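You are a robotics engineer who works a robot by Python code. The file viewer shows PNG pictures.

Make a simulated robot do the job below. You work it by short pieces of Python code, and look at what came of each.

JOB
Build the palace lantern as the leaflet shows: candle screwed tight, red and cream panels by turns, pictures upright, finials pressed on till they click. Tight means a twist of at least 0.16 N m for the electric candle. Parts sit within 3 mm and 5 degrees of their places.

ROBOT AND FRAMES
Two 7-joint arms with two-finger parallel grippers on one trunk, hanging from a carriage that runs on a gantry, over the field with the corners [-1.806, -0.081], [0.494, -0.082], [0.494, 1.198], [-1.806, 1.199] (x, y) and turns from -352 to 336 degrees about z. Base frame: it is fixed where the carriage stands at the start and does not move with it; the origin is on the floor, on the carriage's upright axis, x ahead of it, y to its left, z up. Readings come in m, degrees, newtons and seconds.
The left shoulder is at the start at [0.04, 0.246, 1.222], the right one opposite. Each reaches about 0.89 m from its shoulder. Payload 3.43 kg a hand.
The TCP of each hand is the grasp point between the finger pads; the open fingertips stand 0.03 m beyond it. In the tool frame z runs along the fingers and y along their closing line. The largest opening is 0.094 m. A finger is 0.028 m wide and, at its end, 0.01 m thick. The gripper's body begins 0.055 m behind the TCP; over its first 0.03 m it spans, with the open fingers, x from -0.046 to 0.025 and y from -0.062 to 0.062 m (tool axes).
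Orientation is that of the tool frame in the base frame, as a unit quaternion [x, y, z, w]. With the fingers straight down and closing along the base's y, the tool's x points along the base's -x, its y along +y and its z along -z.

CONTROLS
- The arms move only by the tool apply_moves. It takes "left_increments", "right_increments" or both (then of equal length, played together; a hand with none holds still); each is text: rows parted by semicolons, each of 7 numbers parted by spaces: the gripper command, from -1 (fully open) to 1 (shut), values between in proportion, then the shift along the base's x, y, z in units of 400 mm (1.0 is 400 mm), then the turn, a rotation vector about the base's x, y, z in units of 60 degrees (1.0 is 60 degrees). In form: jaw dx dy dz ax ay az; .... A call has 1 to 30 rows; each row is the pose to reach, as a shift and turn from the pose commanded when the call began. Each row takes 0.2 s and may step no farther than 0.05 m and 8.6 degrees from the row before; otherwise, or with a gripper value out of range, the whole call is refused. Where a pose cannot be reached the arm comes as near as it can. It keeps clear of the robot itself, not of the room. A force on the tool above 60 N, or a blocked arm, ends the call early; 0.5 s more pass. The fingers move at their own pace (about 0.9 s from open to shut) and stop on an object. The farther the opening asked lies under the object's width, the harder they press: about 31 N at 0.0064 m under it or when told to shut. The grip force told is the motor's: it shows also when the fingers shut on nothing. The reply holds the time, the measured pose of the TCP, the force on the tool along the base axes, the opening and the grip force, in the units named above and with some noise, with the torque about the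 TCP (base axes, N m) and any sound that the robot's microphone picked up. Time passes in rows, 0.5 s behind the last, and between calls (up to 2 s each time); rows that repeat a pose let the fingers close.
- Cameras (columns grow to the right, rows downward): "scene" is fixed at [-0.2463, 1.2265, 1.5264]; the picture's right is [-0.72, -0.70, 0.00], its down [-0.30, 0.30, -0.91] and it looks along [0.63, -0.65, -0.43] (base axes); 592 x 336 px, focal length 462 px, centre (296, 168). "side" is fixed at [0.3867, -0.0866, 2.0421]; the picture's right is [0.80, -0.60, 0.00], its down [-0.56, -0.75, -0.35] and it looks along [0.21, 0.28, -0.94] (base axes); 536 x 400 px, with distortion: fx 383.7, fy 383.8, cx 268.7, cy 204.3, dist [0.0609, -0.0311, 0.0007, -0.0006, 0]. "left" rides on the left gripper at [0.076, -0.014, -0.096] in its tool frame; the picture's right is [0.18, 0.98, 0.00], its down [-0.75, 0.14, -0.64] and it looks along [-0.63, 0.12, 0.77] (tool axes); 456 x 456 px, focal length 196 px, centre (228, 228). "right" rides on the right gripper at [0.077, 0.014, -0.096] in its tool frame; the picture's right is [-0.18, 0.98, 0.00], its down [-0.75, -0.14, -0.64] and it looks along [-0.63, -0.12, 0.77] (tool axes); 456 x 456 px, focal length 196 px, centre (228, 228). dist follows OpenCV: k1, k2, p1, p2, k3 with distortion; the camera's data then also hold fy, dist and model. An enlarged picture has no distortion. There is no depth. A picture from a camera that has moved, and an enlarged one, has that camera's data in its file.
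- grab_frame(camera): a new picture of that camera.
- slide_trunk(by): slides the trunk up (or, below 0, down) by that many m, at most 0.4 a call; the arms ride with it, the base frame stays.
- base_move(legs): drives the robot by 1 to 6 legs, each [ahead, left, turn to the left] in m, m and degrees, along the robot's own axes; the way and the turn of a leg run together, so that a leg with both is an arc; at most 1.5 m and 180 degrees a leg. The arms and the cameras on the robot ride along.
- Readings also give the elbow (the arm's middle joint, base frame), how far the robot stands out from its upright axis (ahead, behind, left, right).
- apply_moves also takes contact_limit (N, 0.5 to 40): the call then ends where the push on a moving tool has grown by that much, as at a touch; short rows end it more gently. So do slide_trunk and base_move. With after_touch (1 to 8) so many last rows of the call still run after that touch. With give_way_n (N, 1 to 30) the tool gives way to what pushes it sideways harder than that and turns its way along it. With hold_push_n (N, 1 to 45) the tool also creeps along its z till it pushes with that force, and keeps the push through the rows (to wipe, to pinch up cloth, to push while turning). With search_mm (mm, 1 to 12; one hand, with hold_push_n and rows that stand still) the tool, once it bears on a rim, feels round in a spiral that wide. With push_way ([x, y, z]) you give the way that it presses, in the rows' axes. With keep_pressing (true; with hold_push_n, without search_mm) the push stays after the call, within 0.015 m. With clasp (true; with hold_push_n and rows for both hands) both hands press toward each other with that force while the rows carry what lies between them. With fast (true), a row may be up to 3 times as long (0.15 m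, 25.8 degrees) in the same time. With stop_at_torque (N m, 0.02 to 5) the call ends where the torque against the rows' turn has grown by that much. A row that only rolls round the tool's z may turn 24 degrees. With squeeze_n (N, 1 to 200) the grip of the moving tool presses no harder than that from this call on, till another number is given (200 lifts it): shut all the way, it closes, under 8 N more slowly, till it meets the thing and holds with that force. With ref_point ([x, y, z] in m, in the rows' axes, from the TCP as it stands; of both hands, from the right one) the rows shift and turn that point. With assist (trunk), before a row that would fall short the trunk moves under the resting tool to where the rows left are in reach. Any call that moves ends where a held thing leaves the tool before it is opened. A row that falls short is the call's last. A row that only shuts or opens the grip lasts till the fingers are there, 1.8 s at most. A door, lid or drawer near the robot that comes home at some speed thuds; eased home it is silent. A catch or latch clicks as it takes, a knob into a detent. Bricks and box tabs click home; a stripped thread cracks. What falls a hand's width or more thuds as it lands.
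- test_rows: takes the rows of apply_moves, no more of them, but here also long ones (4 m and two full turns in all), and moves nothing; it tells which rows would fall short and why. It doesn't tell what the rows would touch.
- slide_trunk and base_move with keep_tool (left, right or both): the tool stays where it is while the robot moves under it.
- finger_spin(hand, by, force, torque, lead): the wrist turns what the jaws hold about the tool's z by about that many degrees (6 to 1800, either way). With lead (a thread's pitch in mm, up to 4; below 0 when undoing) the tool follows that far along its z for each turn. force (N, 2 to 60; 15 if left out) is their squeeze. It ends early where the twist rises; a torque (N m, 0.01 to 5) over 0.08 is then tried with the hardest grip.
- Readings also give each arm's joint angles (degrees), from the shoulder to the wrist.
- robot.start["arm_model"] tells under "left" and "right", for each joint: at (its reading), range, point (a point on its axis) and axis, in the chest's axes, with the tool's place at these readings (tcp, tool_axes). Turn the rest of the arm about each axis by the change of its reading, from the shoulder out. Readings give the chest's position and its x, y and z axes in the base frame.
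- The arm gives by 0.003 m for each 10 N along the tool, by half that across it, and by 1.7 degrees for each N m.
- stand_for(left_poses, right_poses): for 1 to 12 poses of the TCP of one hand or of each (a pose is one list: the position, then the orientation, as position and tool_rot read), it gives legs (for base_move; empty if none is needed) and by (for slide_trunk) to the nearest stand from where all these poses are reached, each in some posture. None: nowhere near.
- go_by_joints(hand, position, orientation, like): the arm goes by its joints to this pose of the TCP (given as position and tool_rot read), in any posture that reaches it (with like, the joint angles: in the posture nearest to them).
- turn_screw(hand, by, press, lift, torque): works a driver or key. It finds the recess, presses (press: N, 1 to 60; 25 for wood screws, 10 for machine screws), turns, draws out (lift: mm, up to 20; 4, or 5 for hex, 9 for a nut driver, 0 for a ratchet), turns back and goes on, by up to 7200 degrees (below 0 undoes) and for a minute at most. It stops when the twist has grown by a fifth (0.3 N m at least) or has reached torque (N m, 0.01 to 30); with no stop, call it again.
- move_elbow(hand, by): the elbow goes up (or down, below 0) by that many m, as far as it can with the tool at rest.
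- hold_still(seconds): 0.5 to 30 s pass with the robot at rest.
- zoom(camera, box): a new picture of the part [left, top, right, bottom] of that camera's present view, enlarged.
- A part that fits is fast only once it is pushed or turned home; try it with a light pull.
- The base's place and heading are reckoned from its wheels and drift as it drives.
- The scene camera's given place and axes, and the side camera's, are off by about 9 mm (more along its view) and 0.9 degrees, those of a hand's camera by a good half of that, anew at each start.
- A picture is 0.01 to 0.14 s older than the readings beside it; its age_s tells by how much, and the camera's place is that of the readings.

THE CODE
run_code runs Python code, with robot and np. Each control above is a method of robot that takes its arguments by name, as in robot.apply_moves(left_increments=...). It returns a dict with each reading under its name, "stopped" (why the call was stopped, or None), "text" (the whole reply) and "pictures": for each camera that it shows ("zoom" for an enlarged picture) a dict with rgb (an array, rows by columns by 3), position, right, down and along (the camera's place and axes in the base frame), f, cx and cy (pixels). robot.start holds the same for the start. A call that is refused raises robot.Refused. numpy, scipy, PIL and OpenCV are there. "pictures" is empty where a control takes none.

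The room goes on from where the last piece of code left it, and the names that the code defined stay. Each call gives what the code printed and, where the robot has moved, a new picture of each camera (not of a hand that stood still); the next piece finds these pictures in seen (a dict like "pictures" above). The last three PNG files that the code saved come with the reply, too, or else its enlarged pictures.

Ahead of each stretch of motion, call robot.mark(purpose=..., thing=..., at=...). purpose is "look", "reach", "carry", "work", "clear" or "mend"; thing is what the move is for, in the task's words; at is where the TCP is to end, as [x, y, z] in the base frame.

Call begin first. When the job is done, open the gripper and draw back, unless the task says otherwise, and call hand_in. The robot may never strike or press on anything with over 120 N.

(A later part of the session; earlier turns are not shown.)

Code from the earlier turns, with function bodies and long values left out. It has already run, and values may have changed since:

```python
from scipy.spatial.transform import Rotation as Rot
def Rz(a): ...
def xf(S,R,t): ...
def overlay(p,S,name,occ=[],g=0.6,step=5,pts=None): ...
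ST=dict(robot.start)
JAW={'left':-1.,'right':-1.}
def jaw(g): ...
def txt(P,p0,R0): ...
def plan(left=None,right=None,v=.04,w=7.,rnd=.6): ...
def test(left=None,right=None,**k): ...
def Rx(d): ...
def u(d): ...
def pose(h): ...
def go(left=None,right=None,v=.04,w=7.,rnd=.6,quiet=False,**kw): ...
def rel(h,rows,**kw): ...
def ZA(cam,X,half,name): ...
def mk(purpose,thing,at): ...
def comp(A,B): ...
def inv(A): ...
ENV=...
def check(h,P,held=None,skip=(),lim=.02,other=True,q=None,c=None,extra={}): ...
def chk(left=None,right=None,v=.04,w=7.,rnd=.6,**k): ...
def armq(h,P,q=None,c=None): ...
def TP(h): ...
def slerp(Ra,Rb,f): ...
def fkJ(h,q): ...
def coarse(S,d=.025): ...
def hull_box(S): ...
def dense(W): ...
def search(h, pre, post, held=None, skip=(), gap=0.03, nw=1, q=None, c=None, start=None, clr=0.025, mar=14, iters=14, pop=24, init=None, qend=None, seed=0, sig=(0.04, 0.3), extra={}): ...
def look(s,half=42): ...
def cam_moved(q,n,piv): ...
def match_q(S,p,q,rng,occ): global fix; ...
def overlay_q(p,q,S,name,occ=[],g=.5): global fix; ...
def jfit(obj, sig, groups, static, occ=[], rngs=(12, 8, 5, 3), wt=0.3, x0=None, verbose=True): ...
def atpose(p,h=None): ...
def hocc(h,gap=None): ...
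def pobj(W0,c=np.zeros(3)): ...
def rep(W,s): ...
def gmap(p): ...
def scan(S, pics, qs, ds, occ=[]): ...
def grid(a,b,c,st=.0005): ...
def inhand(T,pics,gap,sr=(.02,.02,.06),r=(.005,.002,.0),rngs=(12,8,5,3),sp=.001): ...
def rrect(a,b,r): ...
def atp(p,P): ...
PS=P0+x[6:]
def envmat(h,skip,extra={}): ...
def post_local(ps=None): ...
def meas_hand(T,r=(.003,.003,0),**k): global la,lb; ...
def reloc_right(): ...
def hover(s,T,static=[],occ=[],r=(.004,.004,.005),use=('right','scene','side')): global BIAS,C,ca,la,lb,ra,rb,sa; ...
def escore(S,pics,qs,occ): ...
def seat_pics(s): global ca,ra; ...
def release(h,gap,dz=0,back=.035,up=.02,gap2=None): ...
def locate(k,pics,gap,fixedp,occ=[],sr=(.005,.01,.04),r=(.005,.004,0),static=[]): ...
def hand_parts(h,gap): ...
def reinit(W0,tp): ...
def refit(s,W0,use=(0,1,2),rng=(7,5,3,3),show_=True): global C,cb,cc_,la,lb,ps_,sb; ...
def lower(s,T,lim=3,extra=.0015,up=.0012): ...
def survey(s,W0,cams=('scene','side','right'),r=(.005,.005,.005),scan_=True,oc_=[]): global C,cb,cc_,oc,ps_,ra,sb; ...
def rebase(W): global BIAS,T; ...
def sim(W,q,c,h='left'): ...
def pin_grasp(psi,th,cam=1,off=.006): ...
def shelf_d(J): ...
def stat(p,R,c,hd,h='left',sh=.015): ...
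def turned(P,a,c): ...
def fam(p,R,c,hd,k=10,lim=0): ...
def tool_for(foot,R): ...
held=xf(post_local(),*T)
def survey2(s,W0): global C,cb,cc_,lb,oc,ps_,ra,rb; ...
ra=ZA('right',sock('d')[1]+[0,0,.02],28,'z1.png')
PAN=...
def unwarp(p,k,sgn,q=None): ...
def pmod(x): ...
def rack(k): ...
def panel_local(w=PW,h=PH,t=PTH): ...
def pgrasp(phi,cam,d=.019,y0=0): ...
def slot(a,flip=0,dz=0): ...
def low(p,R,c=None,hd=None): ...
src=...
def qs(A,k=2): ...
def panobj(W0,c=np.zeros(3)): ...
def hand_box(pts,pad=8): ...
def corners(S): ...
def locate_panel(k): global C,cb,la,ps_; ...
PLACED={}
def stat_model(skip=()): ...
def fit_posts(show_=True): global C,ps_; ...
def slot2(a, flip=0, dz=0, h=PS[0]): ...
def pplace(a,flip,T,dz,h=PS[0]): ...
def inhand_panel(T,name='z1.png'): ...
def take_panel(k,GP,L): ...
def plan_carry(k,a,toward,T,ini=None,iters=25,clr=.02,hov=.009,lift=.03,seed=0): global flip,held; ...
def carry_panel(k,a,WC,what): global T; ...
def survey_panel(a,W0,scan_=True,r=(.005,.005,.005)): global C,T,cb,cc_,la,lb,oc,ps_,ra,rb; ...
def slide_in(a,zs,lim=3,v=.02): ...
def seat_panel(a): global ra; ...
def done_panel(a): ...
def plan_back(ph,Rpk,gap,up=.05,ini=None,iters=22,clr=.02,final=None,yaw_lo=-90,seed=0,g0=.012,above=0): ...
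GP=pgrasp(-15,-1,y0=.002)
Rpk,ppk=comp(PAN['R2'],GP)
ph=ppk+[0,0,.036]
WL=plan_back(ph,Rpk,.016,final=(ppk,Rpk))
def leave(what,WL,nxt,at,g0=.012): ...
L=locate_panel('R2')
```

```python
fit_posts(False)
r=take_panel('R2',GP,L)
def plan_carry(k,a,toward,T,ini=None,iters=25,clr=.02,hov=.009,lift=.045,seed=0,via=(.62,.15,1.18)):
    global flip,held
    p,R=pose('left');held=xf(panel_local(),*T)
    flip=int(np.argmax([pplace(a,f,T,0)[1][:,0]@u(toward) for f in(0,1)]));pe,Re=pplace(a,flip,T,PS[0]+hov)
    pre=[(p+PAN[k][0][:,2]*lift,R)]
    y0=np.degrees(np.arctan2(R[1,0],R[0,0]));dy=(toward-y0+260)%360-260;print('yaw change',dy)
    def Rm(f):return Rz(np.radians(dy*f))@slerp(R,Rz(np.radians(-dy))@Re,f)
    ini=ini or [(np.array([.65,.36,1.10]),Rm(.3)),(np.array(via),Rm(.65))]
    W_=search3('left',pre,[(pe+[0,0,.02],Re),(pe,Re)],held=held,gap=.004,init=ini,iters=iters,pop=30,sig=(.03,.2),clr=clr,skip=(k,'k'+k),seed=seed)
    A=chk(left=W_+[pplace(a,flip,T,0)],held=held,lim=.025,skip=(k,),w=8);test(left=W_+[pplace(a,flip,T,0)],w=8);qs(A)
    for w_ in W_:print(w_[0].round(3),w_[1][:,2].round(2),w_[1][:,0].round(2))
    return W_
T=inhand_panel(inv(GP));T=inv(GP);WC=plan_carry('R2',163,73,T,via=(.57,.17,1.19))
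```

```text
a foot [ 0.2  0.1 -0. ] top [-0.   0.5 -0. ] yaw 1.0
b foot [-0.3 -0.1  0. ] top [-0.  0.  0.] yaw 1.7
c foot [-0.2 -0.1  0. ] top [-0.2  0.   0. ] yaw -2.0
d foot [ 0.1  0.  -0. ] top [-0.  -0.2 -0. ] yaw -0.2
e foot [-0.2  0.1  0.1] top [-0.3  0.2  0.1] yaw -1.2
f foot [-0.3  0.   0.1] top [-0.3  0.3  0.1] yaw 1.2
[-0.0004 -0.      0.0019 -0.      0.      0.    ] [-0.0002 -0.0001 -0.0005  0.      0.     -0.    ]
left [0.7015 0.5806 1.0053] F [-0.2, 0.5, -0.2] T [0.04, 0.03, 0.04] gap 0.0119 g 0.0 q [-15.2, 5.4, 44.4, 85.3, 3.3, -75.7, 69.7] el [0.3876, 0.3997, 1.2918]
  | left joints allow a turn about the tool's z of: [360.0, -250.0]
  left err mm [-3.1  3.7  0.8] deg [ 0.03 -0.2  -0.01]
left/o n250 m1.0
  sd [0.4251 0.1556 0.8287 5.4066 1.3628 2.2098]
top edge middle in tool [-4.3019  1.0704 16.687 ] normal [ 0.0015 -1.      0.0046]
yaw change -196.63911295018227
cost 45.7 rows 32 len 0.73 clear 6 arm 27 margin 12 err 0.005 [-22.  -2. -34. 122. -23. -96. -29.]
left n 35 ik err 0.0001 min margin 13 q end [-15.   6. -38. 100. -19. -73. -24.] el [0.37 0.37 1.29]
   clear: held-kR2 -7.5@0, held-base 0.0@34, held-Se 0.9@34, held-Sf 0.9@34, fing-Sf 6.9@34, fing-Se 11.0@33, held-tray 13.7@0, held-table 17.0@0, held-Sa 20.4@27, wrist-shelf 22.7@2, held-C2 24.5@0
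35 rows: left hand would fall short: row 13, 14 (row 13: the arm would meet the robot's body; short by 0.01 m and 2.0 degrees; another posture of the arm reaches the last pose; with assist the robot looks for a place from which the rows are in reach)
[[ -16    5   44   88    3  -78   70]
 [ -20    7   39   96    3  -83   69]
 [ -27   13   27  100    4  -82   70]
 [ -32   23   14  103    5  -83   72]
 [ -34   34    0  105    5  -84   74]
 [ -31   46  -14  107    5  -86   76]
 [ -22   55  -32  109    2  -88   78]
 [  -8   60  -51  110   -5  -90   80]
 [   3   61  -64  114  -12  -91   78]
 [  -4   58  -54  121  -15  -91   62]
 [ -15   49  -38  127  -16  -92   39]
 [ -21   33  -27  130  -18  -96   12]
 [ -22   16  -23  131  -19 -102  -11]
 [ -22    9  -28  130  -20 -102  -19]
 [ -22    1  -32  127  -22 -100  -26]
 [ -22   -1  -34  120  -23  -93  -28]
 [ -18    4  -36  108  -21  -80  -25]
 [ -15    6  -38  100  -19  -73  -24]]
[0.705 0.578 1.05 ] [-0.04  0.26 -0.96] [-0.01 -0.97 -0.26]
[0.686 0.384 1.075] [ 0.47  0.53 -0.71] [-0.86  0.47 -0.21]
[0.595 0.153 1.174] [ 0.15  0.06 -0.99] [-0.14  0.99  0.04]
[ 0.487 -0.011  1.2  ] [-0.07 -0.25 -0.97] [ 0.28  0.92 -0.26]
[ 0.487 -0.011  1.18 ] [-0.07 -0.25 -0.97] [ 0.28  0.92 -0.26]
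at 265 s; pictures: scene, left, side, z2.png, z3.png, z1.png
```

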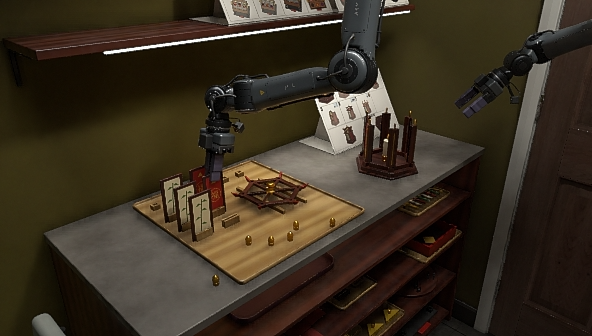

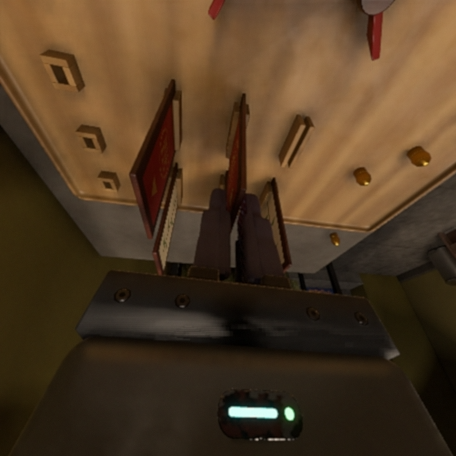

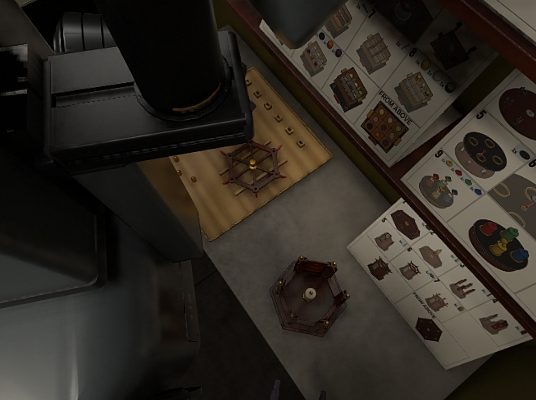

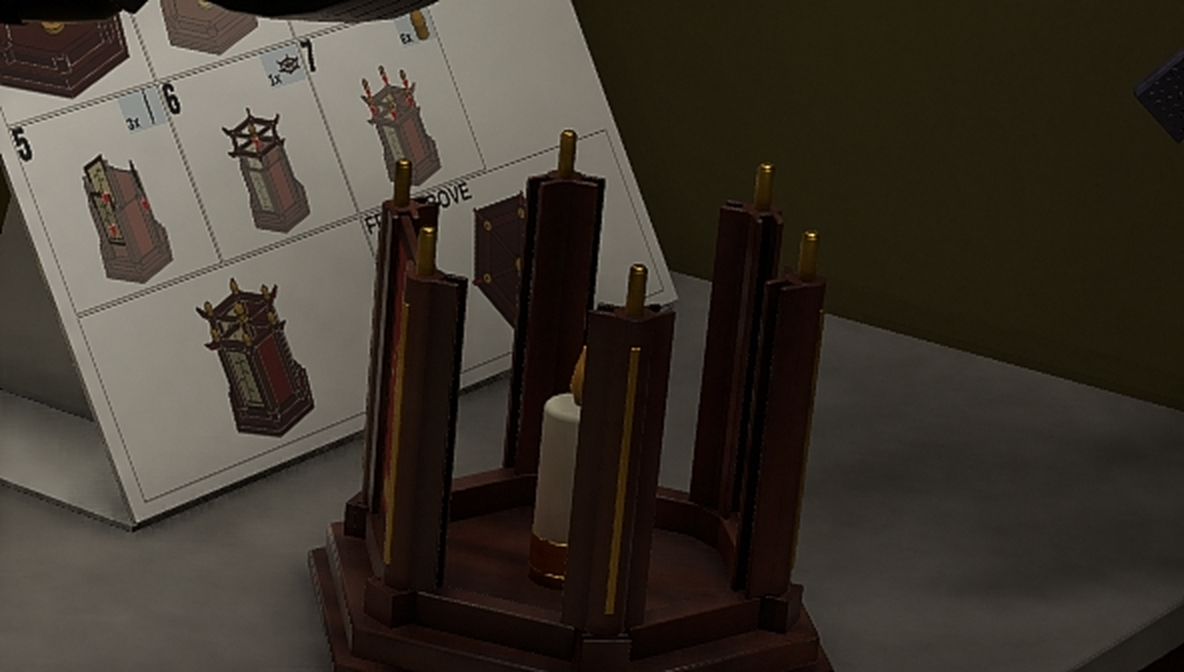

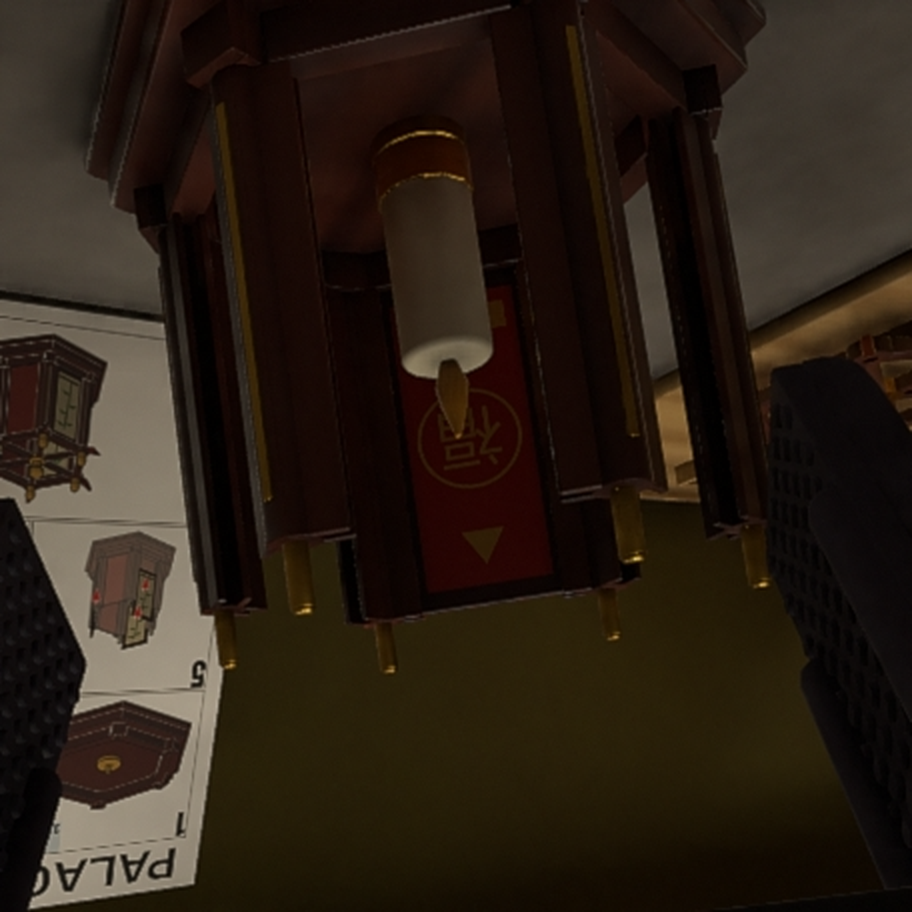

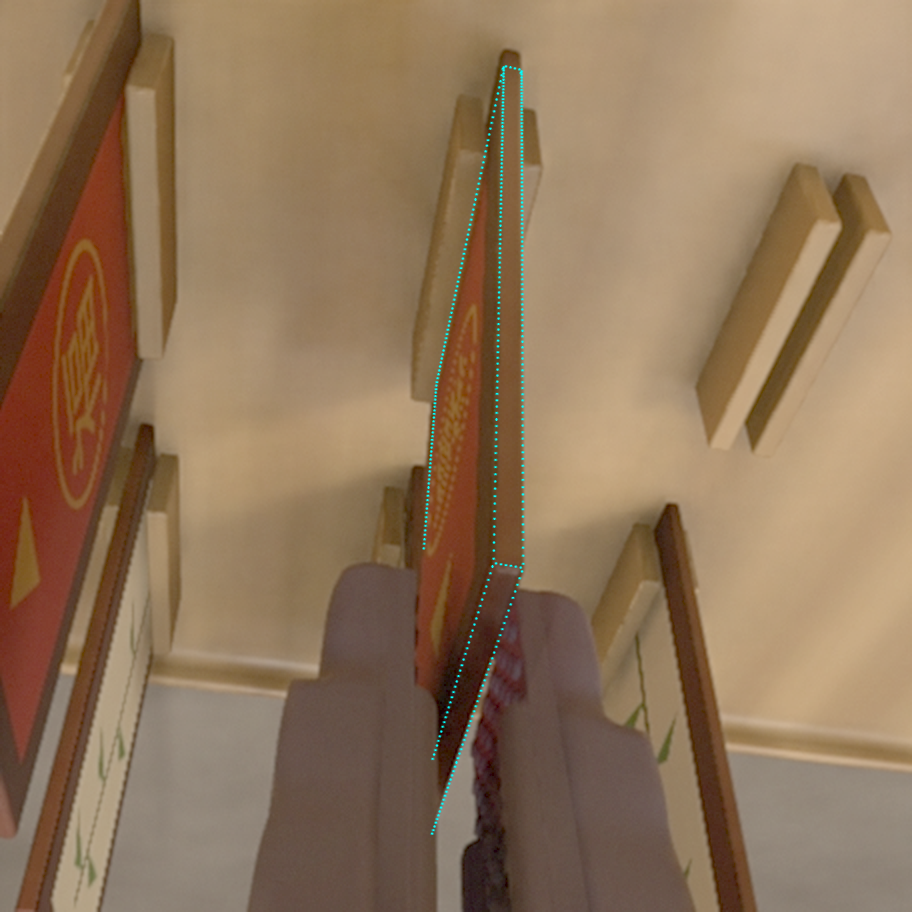

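```python
cfg={'fail13':[-22,16,-23,131,-19,-102,-11],'fail14':[-22,9,-28,130,-20,-102,-19],'ok15':[-22,1,-32,127,-22,-100,-26],'ok12':[-21,33,-27,130,-18,-96,12],'Sd':[7.2,-8.9,-51.2,76.6,0.2,-88.6,115.4],'okback':[-36,-3,31,112,2,-79,83],'okback2':[-42,4,7,124,6,-87,96],'failP1':[-13,-14,52,115,10,-97,-86],'okP1':[-1,2,-61,111,39,-96,81],'ok43':[-14,23,-29,128,-15,-94,48],'ok43b':[-11,17,-33,126,-19,-92,41]}
for k,q in cfg.items():
    J=fkJ('left',np.radians(q))[2];print(k,'el',J[3].round(3),'J5',J[4].round(3),'J6',J[5].round(3))
P,n=plan(left=WC,w=8)
for lo_ in(0,):
    r=robot.test_rows(left_increments=txt(P['left'][:30],*pose('left')));print(n,r['text'])
A=armq('left',P['left'])
for i in range(20,n):print(i+1,A[i][0].round(),P['left'][i][0].round(3))
```

```text
fail13 el [-0.057  0.328 -0.316] J5 [ 0.192  0.195 -0.275] J6 [ 0.243  0.138 -0.259]
fail14 el [-0.061  0.285 -0.323] J5 [ 0.185  0.15  -0.273] J6 [ 0.234  0.093 -0.25 ]
ok15 el [-0.062  0.236 -0.324] J5 [ 0.184  0.103 -0.269] J6 [ 0.231  0.047 -0.242]
ok12 el [-0.039  0.419 -0.282] J5 [ 0.185  0.243 -0.289] J6 [ 0.227  0.177 -0.29 ]
Sd el [ 0.101  0.17  -0.326] J5 [ 0.275 -0.052 -0.367] J6 [ 0.324 -0.113 -0.37 ]
okback el [-0.138  0.245 -0.29 ] J5 [ 0.093  0.39  -0.372] J6 [ 0.158  0.431 -0.386]
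okback2 el [-0.163  0.274 -0.272] J5 [ 0.113  0.295 -0.339] J6 [ 0.189  0.308 -0.348]
failP1 el [-0.017  0.188 -0.33 ] J5 [ 0.154  0.416 -0.332] J6 [ 0.189  0.486 -0.323]
okP1 el [ 0.049  0.231 -0.34 ] J5 [ 0.184 -0.013 -0.278] J6 [ 0.255 -0.039 -0.259]
ok43 el [-0.01   0.365 -0.315] J5 [ 0.217  0.198 -0.277] J6 [ 0.264  0.137 -0.263]
ok43b el [ 0.003  0.329 -0.328] J5 [ 0.225  0.159 -0.274] J6 [ 0.265  0.095 -0.255]
32 left hand would fall short: row 26, 27, 28 (row 26: the arm would meet the robot's body; short by 0.035 m and 7.0 degrees; another posture of the arm reaches the last pose; with assist the robot looks for a place from which the rows are in reach)
21 [-13.  51. -41. 126. -16. -92.  43.] [0.642 0.272 1.123]
22 [-17.  44. -34. 128. -17. -93.  31.] [0.632 0.245 1.135]
23 [-21.  36. -29. 130. -17. -95.  17.] [0.621 0.218 1.146]
24 [-22.  28. -25. 131. -18. -98.   4.] [0.611 0.192 1.158]
25 [ -22.   19.  -23.  131.  -19. -101.   -7.] [0.6   0.165 1.169]
26 [ -22.   14.  -24.  131.  -19. -103.  -14.] [0.583 0.135 1.177]
27 [ -22.   10.  -26.  131.  -20. -102.  -17.] [0.562 0.103 1.182]
28 [ -22.    7.  -29.  130.  -21. -102.  -20.] [0.541 0.071 1.187]
29 [ -22.    3.  -31.  128.  -21. -101.  -24.] [0.52  0.04  1.192]
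30 [ -22.   -1.  -33.  126.  -22. -100.  -28.] [0.499 0.008 1.196]
31 [-22.  -3. -34. 124. -22. -98. -29.] [ 0.488 -0.01   1.191]
32 [-22.  -2. -34. 122. -23. -96. -29.] [ 0.487 -0.011  1.18 ]
at 265 s; pictures: scene, side
```

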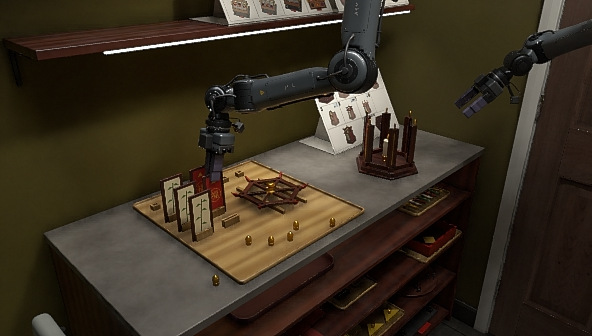

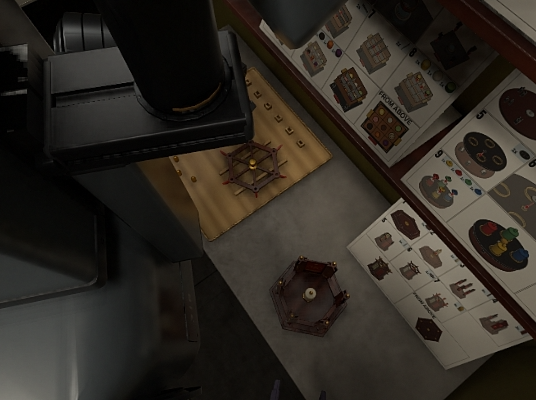

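```python
src=src.replace('(np.maximum(SLO-Q,0)+np.maximum(Q-SHI,0)).sum()*mw','((np.maximum(SLO-Q,0)+np.maximum(Q-SHI,0)).sum()+(np.maximum(-97-Q[:,5],0)*np.clip((65-np.abs(Q[:,6]))/15,0,1)).sum()*2)*mw');exec(src)
WC=plan_carry('R2',163,73,T,ini=[(np.array([.67,.37,1.09]),slerp(WC[1][1],Rz(np.radians(-60))@WC[0][1],.5)),(np.array([.6,.13,1.18]),Rx(-10)@WC[2][1])],iters=30)
```

```text
yaw change -196.63911295018227
cost 45.5 rows 31 len 0.72 clear 3 arm 20 margin 13 err 0.004 [-19.   3. -41. 122.  -2. -95. -40.]
left n 33 ik err 0.0001 min margin 13 q end [-20.   2. -36. 101.  -3. -73. -44.] el [0.34 0.35 1.29]
   clear: held-kR2 -7.5@0, held-base 0.0@32, held-Se 0.9@32, held-Sf 0.9@32, fing-Sf 6.9@32, fing-Se 11.0@31, held-tray 13.6@0, wrist-shelf 13.9@5, held-Sa 15.5@24, held-table 16.9@0, held-crown 19.8@4, held-C2 24.5@0
33 rows: left hand would fall short: row 14 (row 14: joint 6 at its end (1 is at the shoulder); short by 0.054 m and 258.0 degrees; another posture of the arm reaches the last pose; with assist the robot looks for a place from which the rows are in reach)
[[-16   5  44  88   3 -78  70]
 [-20   4  42  97   2 -81  68]
 [-27   5  34 104  -1 -78  65]
 [-34  10  25 109  -1 -74  63]
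 [-41  19  14 114   2 -71  62]
 [-45  31   3 117   8 -68  59]
 [-45  44 -10 120  17 -66  54]
 [-38  52 -25 124  23 -69  46]
 [-26  56 -41 127  24 -75  38]
 [-16  54 -50 130  18 -82  30]
 [-12  46 -50 130  11 -88  19]
 [-13  36 -48 131   6 -92   4]
 [-15  23 -45 130   3 -94 -14]
 [-17   9 -43 127   0 -97 -31]
 [-19   3 -41 120  -2 -92 -41]
 [-20   3 -38 108  -2 -80 -43]
 [-20   2 -36 101  -3 -73 -44]]
[0.705 0.578 1.05 ] [-0.04  0.26 -0.96] [-0.01 -0.97 -0.26]
[0.669 0.393 1.089] [ 0.42  0.23 -0.88] [-0.91  0.03 -0.42]
[0.583 0.177 1.14 ] [ 0.26  0.05 -0.96] [-0.43  0.9  -0.07]
[ 0.487 -0.011  1.2  ] [-0.07 -0.25 -0.97] [ 0.28  0.92 -0.26]
[ 0.487 -0.011  1.18 ] [-0.07 -0.25 -0.97] [ 0.28  0.92 -0.26]
at 265 s; pictures: scene, side
```

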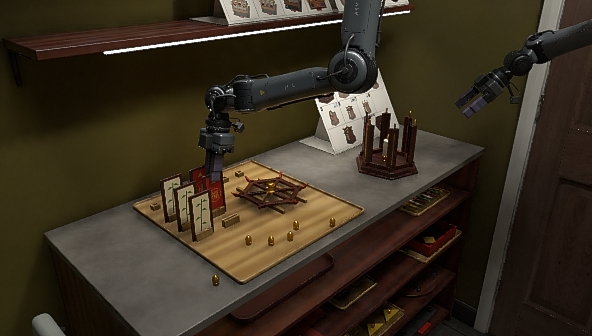

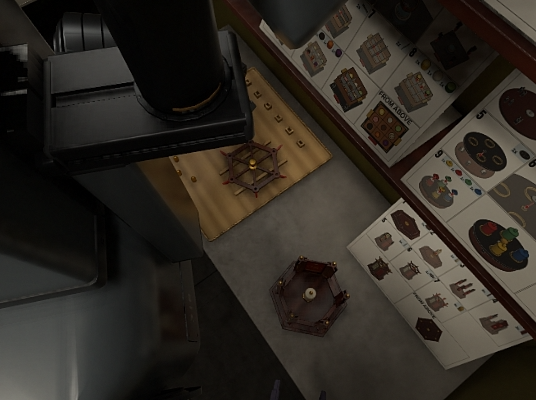

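```python
def txt(P,p0,R0):
    o=[];prev=np.zeros(3)
    for p,R,j in P:
        w=np.degrees(Rot.from_matrix(R@R0.T).as_rotvec());a=np.linalg.norm(w)
        if a>90:w=min((w,w*(1-360/a)),key=lambda v:np.linalg.norm(v-prev))
        prev=w;o.append(' '.join('%.5f'%b for b in np.r_[j,(p-p0)/.4,w/60]))
    return '; '.join(o)
test(left=WC+[pplace(163,flip,T,0)],w=8)
chk(left=WC,held=held,lim=.025,skip=('R2',),w=3,v=.015);print(plan(left=WC,w=8)[1],plan(left=WC,w=7.5)[1])
```

```text
33 rows: every row is in reach
left n 74 ik err 0.0002 min margin 13 q end [-19.   3. -41. 122.  -2. -95. -40.] el [0.35 0.36 1.29]
   clear: held-kR2 -6.6@0, held-tray 5.2@0, held-Sf 5.2@69, held-Se 6.8@72, held-table 8.5@0, wrist-shelf 14.0@13, held-Sa 14.3@63, held-crown 20.3@11, held-C2 24.5@0
29 31
at 265 s; pictures: scene, side
```

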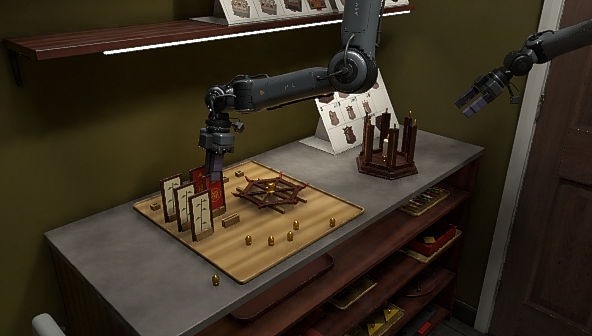

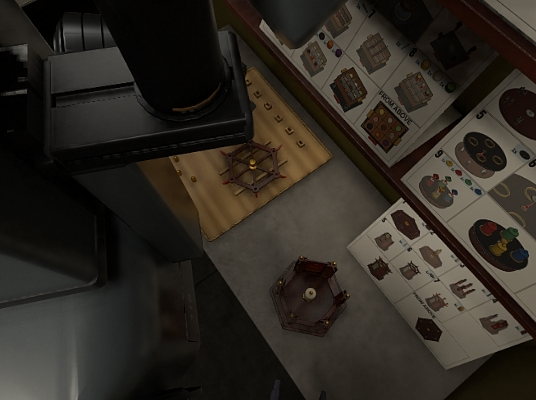

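```python
def over(pe,Re,T,dz,tilt):
    # pose dz higher, hand leaning 'tilt' degrees toward the shoulder, about the part's foot
    f=pe+Re@T[1];d=np.array([.424,.322,0])-f*[1,1,0];d/=np.linalg.norm(d);Rt=Rot.from_rotvec(np.cross([0,0,1],d)*np.radians(tilt)).as_matrix()
    return f+Rt@(pe-f)+[0,0,dz],Rt@Re
def dense_chk(W_,**k):
    P,n=plan(left=W_,w=7.5);P=[(*pose('left'),JAW['left'])]+P['left'];D=[]
    for a,b in zip(P,P[1:]):D+=[(a[0]+(b[0]-a[0])*f,slerp(a[1],b[1],f),b[2]) for f in(1/3,2/3,1)]
    return {'left':check('left',D,**k)}
def plan_carry(k,a,toward,T,ini=None,iters=25,clr=.022,hov=.01,lift=.045,seed=0,via=(.62,.15,1.19),tilt=6):
    global flip,held
    p,R=pose('left');held=xf(panel_local(),*T)
    flip=int(np.argmax([pplace(a,f,T,0)[1][:,0]@u(toward) for f in(0,1)]));pe,Re=pplace(a,flip,T,PS[0]+hov)
    pre=[(p+PAN[k][0][:,2]*lift,R)];ov=over(pe,Re,T,.035,tilt)
    y0=np.degrees(np.arctan2(R[1,0],R[0,0]));dy=(toward-y0+260)%360-260;print('yaw change',dy)
    def Rm(f):return Rz(np.radians(dy*f))@slerp(R,Rz(np.radians(-dy))@ov[1],f)
    ini=ini or [(np.array([.65,.36,1.10]),Rm(.3)),(np.array(via),Rm(.65))]
    W_=search3('left',pre,[ov,(pe,Re)],held=held,gap=.004,init=ini,iters=iters,pop=30,sig=(.03,.2),clr=clr,skip=(k,'k'+k),seed=seed)
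    A=dense_chk(W_,held=held,lim=.025,skip=(k,));qs(A,6);test(left=W_+[pplace(a,flip,T,0)],w=7.5)
    for w_ in W_:print(w_[0].round(3),w_[1][:,2].round(2),w_[1][:,0].round(2))
    return W_
def carry_panel(k,a,WC,what):
    r=rel('left',[(1,)],squeeze_n=34);assert .0015<ST['left_finger_gap']<.0045,ST['left_finger_gap']
    ENV.pop(k);mk('carry',what,pplace(a,flip,T,0)[0])
    return go(left=WC,w=7.5)
WC=plan_carry('R2',163,73,T,ini=WC[1:3],iters=20)
```

```text
yaw change -196.63911295018227
cost 44.4 rows 32 len 0.73 clear 8 arm 23 margin 12 err 0.004 [-16.   5. -45. 123.   8. -96. -46.]
left n 96 ik err 0.0002 min margin 12 q end [-16.   5. -46. 123.   9. -96. -46.] el [0.36 0.36 1.29]
   clear: held-kR2 -7.5@2, held-tray 4.6@0, held-Sf 6.8@94, held-Se 6.8@93, held-table 7.9@0, held-Sa 17.0@80, wrist-shelf 17.8@16, held-crown 22.4@19, held-C2 24.5@0
[[-17   5  45  93   3 -81  69]
 [-24   5  38 100   1 -79  66]
 [-32   8  30 106   0 -75  65]
 [-40  15  20 111   2 -71  63]
 [-47  25   9 115   9 -67  61]
 [-50  38  -3 117  20 -64  56]
 [-48  49 -17 120  34 -62  46]
 [-41  53 -29 123  39 -65  33]
 [-31  53 -40 126  40 -73  21]
 [-22  50 -45 128  32 -81  13]
 [-17  41 -46 128  24 -90   2]
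 [-13  32 -46 126  18 -97  -9]
 [-14  27 -46 130  15 -95 -19]
 [-17  18 -45 131  12 -94 -32]
 [-20   8 -44 130  10 -94 -47]
 [-16   5 -46 123   9 -96 -46]]
36 rows: every row is in reach
[0.705 0.578 1.05 ] [-0.04  0.26 -0.96] [-0.01 -0.97 -0.26]
[0.643 0.424 1.085] [ 0.46  0.27 -0.85] [-0.89  0.11 -0.45]
[0.583 0.164 1.129] [ 0.15  0.11 -0.98] [-0.39  0.92  0.04]
[0.484 0.004 1.214] [-0.06 -0.35 -0.94] [ 0.29  0.89 -0.35]
[ 0.487 -0.011  1.181] [-0.07 -0.25 -0.97] [ 0.28  0.92 -0.26]
at 265 s; pictures: scene, side
```

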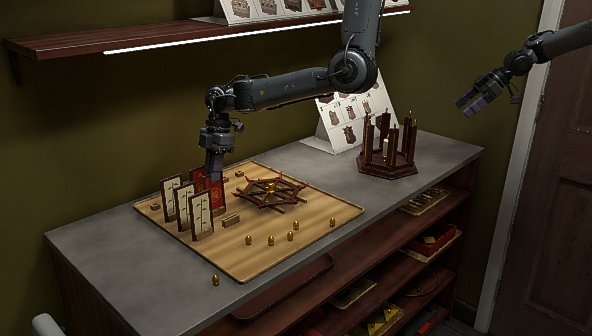

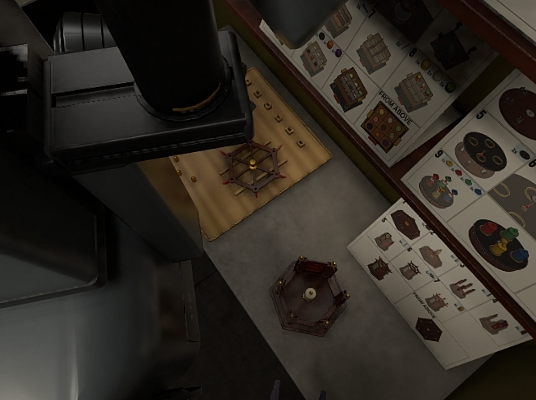

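```python
OFF=np.array([.001,-.002,0])
WC=WC[:-2]+[(a[0]+OFF,a[1]) for a in WC[-2:]]
r=carry_panel('R2',163,WC,'red panel')
W=survey_panel(163,(lambda W:(W[0],W[1]-OFF))(comp(TP('left'),T)))
```

```text
left [0.7014 0.5806 1.0052] F [-0.2, 0.1, -0.1] T [-0.01, 0.07, -0.08] gap 0.0029 g 30.8 q [-15.2, 5.4, 44.4, 85.3, 3.2, -75.8, 69.6] el [0.3876, 0.3997, 1.2918]
  | left joints allow a turn about the tool's z of: [360.0, -250.0]
left [ 0.4883 -0.0096  1.1803] F [-0.1, -0.5, 0.4] T [0.0, -0.04, -0.01] gap 0.0029 g 31.2 q [-16.0, 6.0, -46.5, 123.2, 11.6, -95.6, -47.3] el [0.3648, 0.3639, 1.2885]
  | left joints allow a turn about the tool's z of: [150.0, -250.0]
  left err mm [-1.4  4.8  0.3] deg [-0.14 -0.2   0.2 ]
scan [ 3.5 -0.   2. ]
left scan [-0.5  0.7 -0. ]
scene/o n188 m0.6 scene/s n1190 m0.8 scene/o n147 m0.6 scene/s n1366 m1.0 right/o n218 m0.6 right/s n1058 m0.7 left/o n226 m0.9 left/s n1143 m0.8 left/o n260 m0.9 left/s n1480 m1.0
  sd [0.0442 0.0987 0.0877 1.801  0.7656 1.0058]
bottom edge vs groove mouth (across,along,up) mm [-1.0271 -5.0959 12.1467] rot [ 0.0139 -0.0248  0.1798]
left true-reading [2.7482 2.168  0.7925] [ 0.0177  0.1397 -0.078 ]
at 273 s; pictures: scene, left, side, z1.png, z2.png, z3.png
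```

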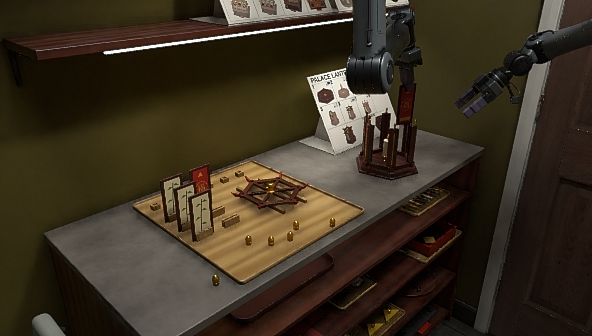

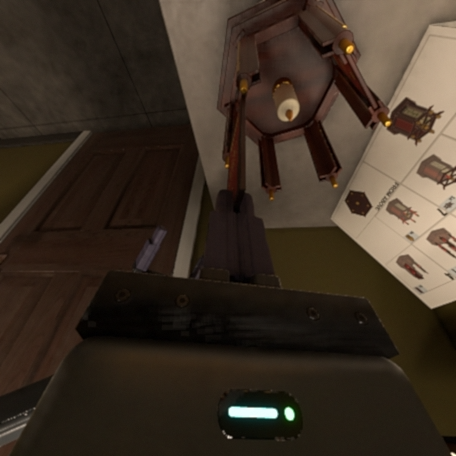

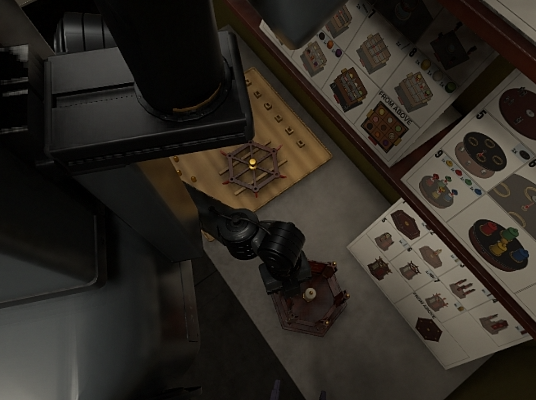

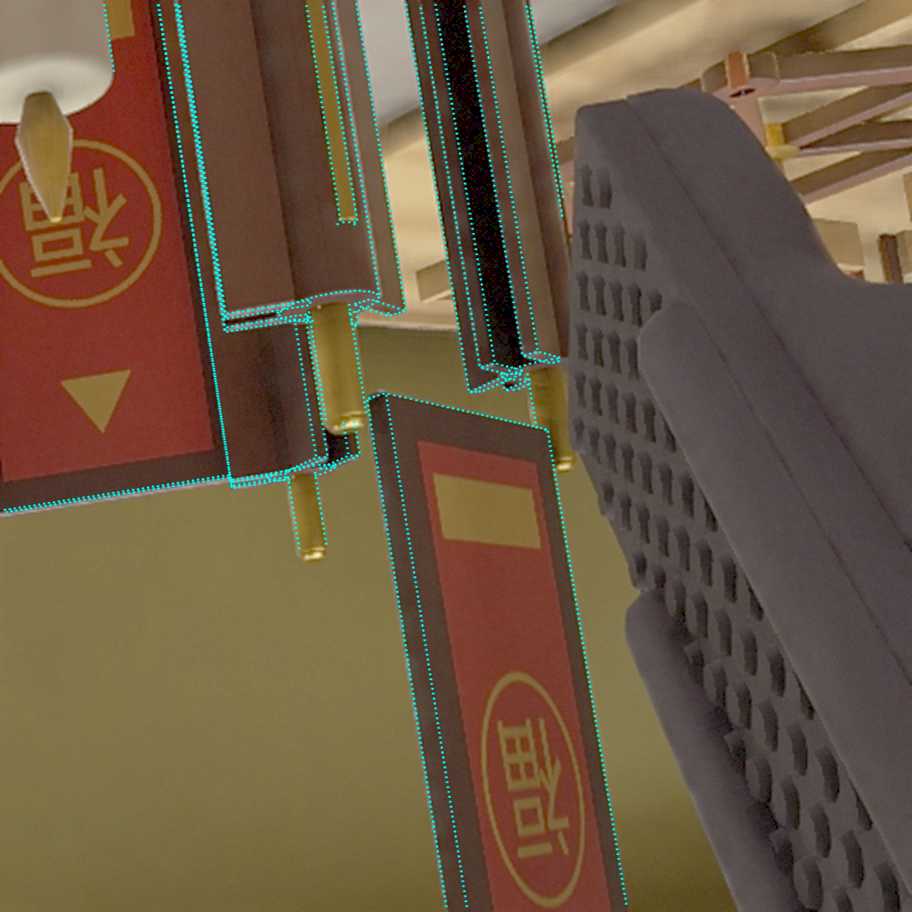

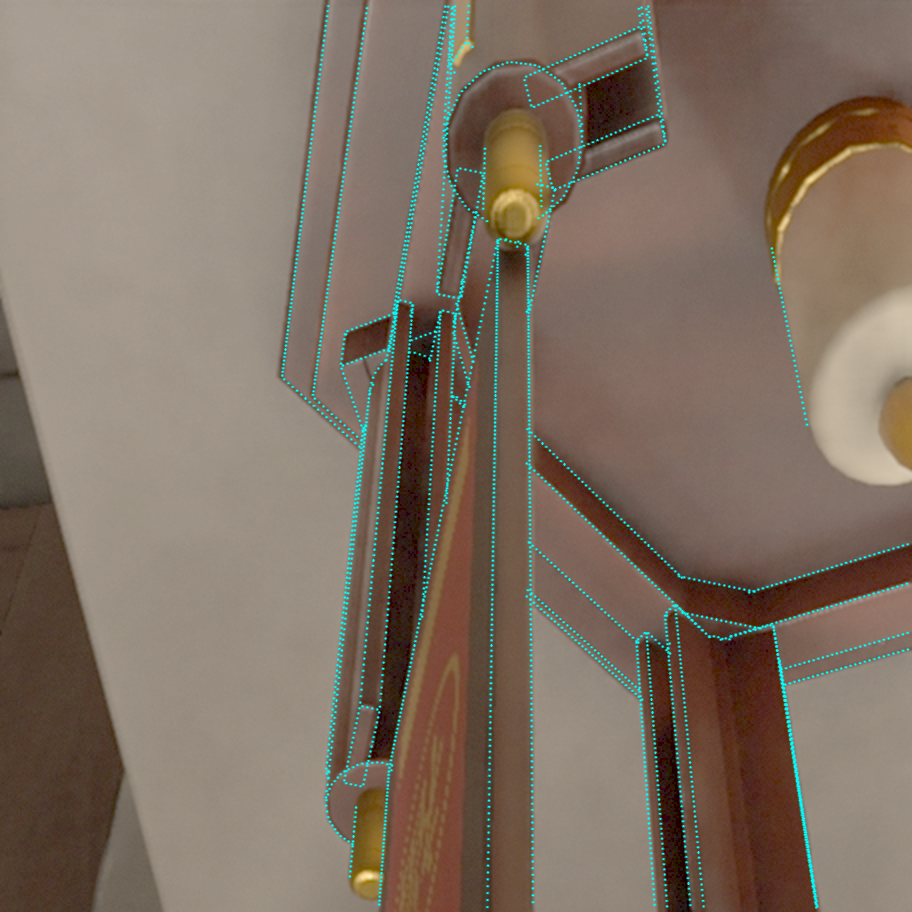

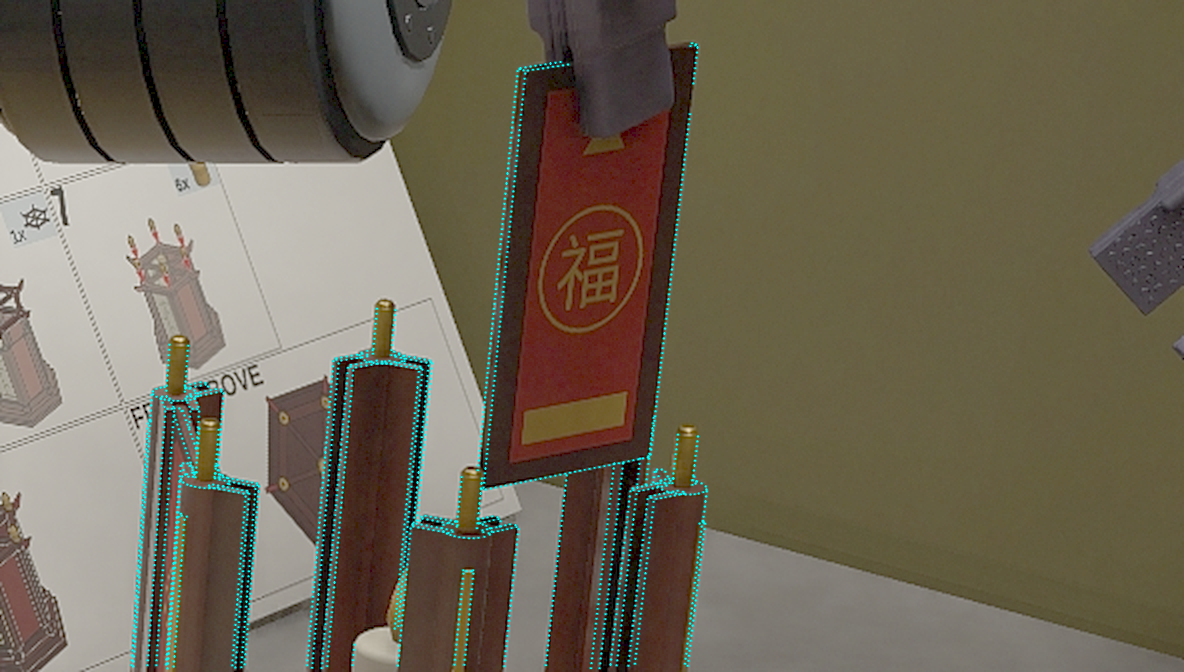

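```python
r=slide_in(163,[PS[0]+.006,PS[0]+.004,PS[0]+.003,PS[0]-.008,PS[0]-.065])
W=survey_panel(163,comp(TP('left'),T),r=(.003,.003,.003))
```

```text
STOPPED stopped in row 4 (left hand): the force on the tool changed by as much as was asked; the commanded pose now lies on the row's line, as far along as the tool got
left [ 0.4833 -0.0145  1.1697] F [-0.6, -0.6, 0.8] T [0.03, 0.03, 0.03] gap 0.0029 g 31.4 q [-16.1, 5.5, -46.8, 121.1, 11.3, -93.8, -47.4] el [0.3621, 0.3623, 1.2872]
  | left joints allow a turn about the tool's z of: [160.0, -250.0]
  | stopped in row 4 (left hand): the force on the tool changed by as much as was asked; the commanded pose now lies on the row's line, as far along as the tool got
moved [ -5.   -4.9 -10.6] asked [ -2.5075  -4.6069 -77.1453]
scan [-2.5 -0.5 -0.5]
left scan [-0.2 -0.5 -0. ]
scene/o n195 m0.8 scene/s n1141 m0.8 scene/o n170 m0.6 scene/s n1272 m1.1 right/o n245 m0.4 right/s n992 m0.7 left/o n221 m1.2 left/s n1050 m0.9 left/o n270 m1.0 left/s n1391 m1.0
  sd [0.0459 0.0912 0.0961 1.5763 0.7364 0.9987]
bottom edge vs groove mouth (across,along,up) mm [2.0482 1.3497 0.9649] rot [ 0.1113 -0.0614 -0.3719]
left true-reading [3.1677 1.456  0.0418] [ 0.1276  0.1727 -0.1011]
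at 274 s; pictures: scene, left, side, z1.png, z2.png, z3.png
```

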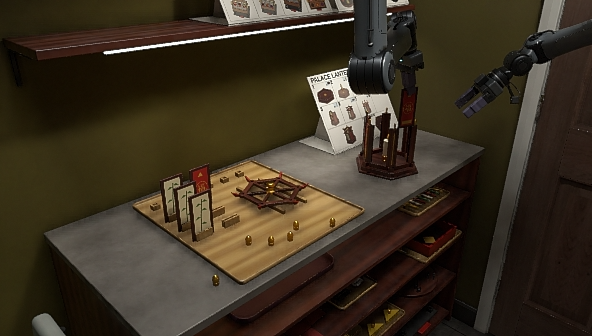

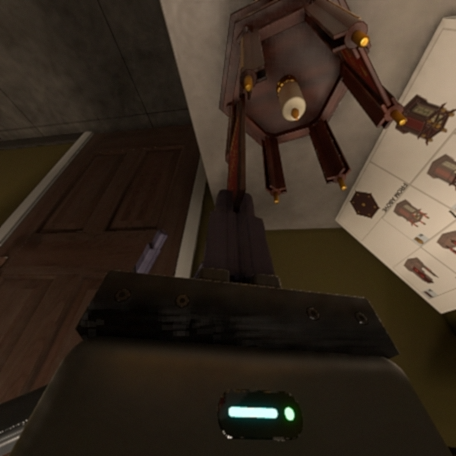

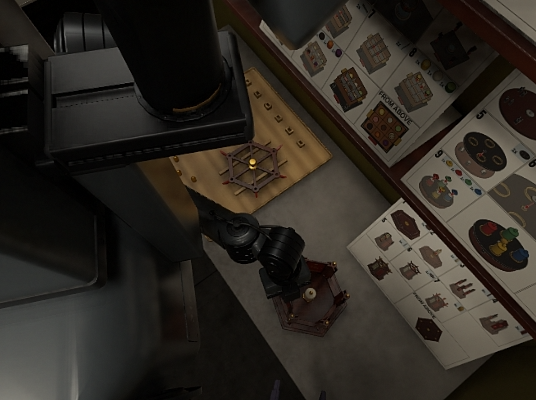

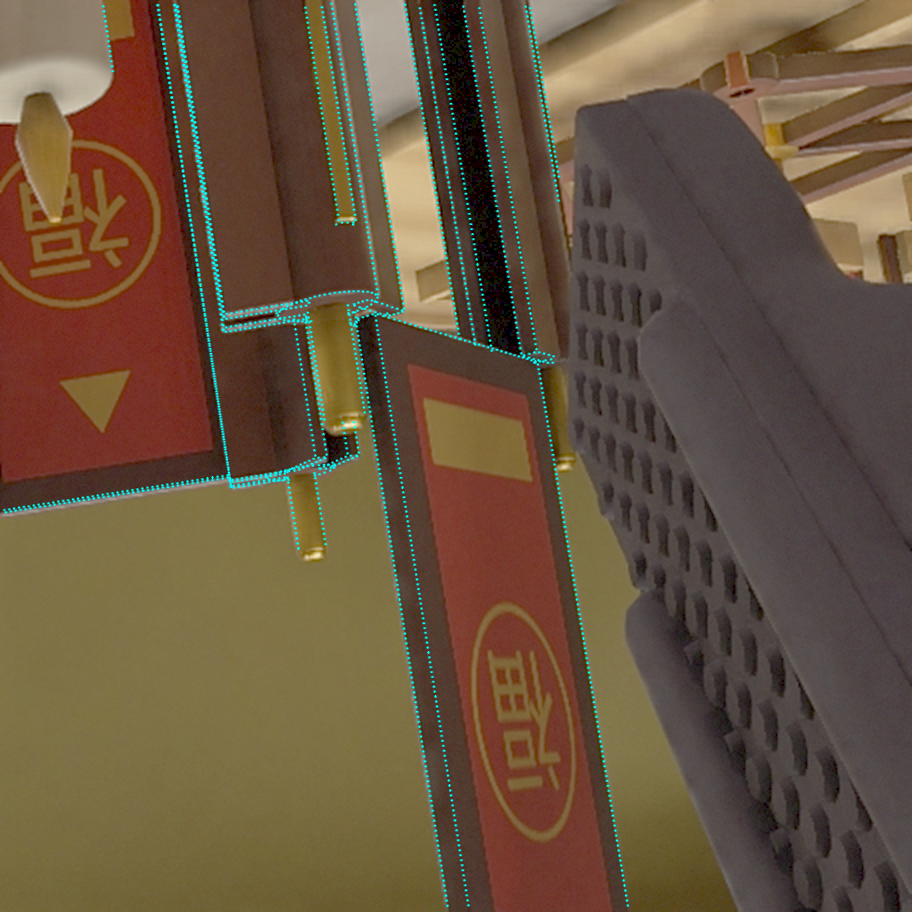

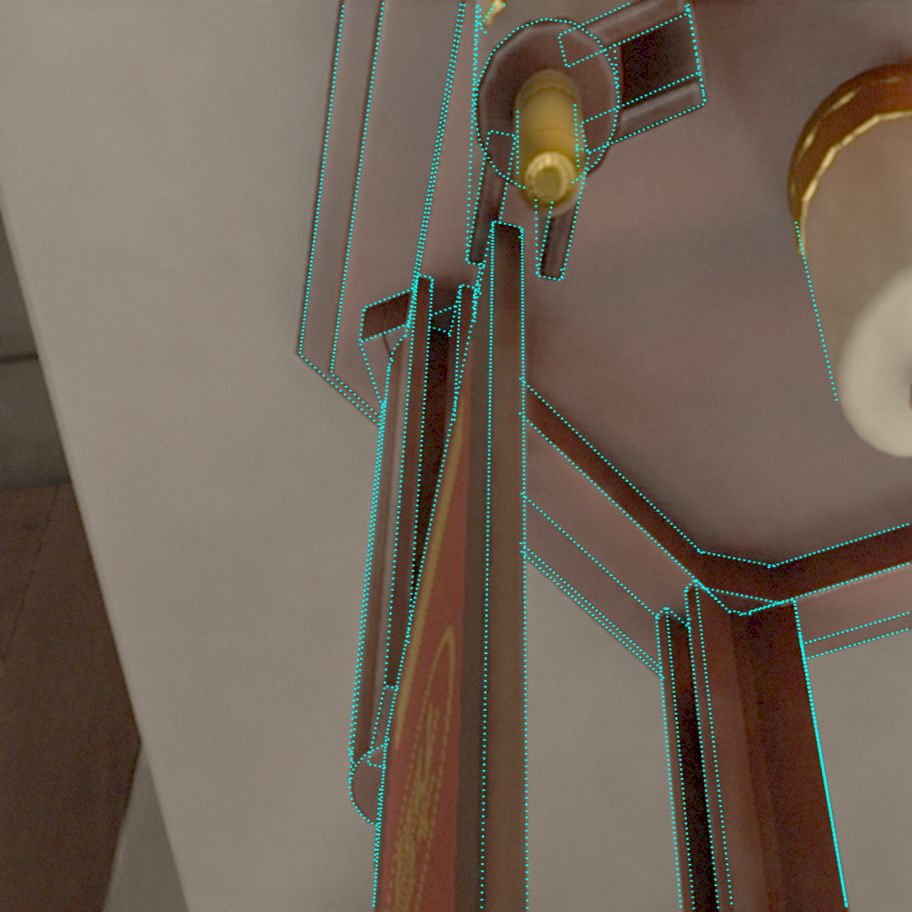

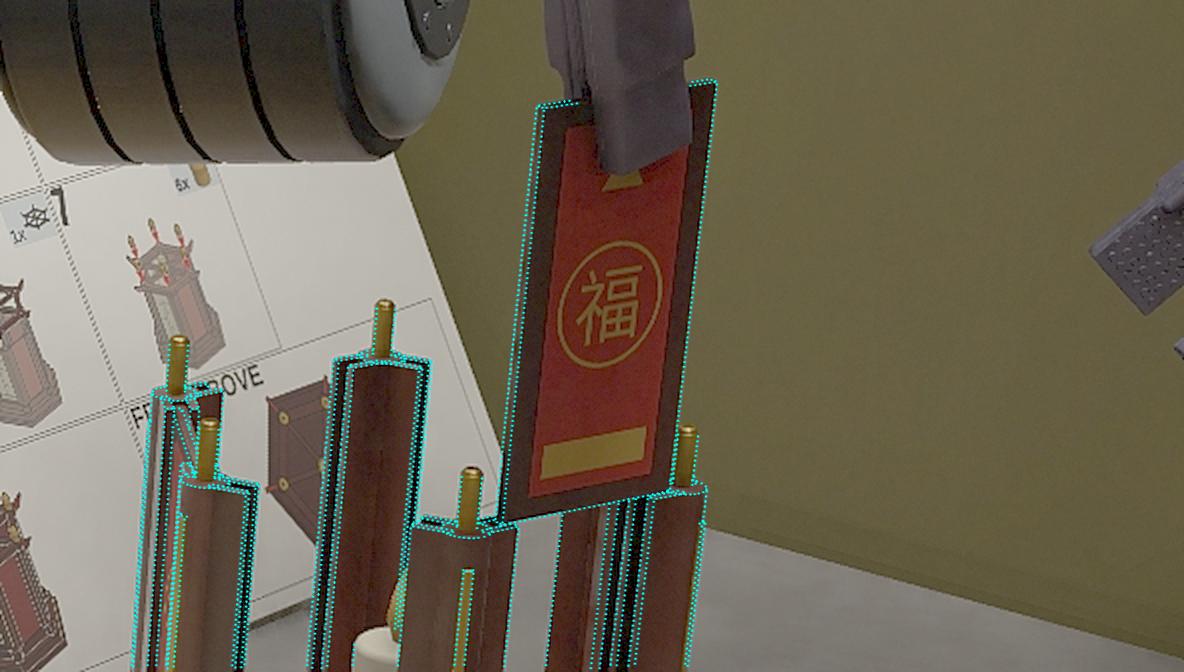

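```python
def line_up(a,dz=.003,gain=1.):
    p,R=pplace(a,flip,T,PS[0]+dz);p0,R0=pose('left');p=np.r_[p0[:2]+(p-p0)[:2]*gain,p[2]]
    r=go(left=[(p,R)],v=.008);return survey_panel(a,comp(TP('left'),T),r=(.003,.003,.003))
W=line_up(163,.002,.8)
```

```text
left [ 0.4866 -0.0148  1.1707] F [-0.6, 0.0, -0.6] T [-0.03, -0.01, 0.0] gap 0.0029 g 31.0 q [-16.0, 5.5, -46.7, 121.2, 11.4, -94.0, -47.2] el [0.3652, 0.3608, 1.2869]
  | left joints allow a turn about the tool's z of: [160.0, -250.0]
  left err mm [-1.5 -2.1 -0.1] deg [-0.02  0.1   0.11]
scan [ 0.5 -0.5  0.5]
left scan [-0.2  0.4 -0. ]
scene/o n192 m0.7 scene/s n1156 m0.8 scene/o n168 m0.6 scene/s n1291 m1.1 right/o n230 m0.6 right/s n1007 m0.7 left/o n218 m0.8 left/s n1091 m0.8 left/o n264 m0.8 left/s n1452 m1.0
  sd [0.0448 0.0934 0.0964 1.6016 0.7424 0.979 ]
bottom edge vs groove mouth (across,along,up) mm [-0.1563  0.5575  2.1489] rot [ 0.1151 -0.0742  0.1542]
left true-reading [2.1702 2.077  0.4435] [-0.0863 -0.0076  0.0142]
at 275 s; pictures: scene, side, z1.png, z2.png, z3.png
```

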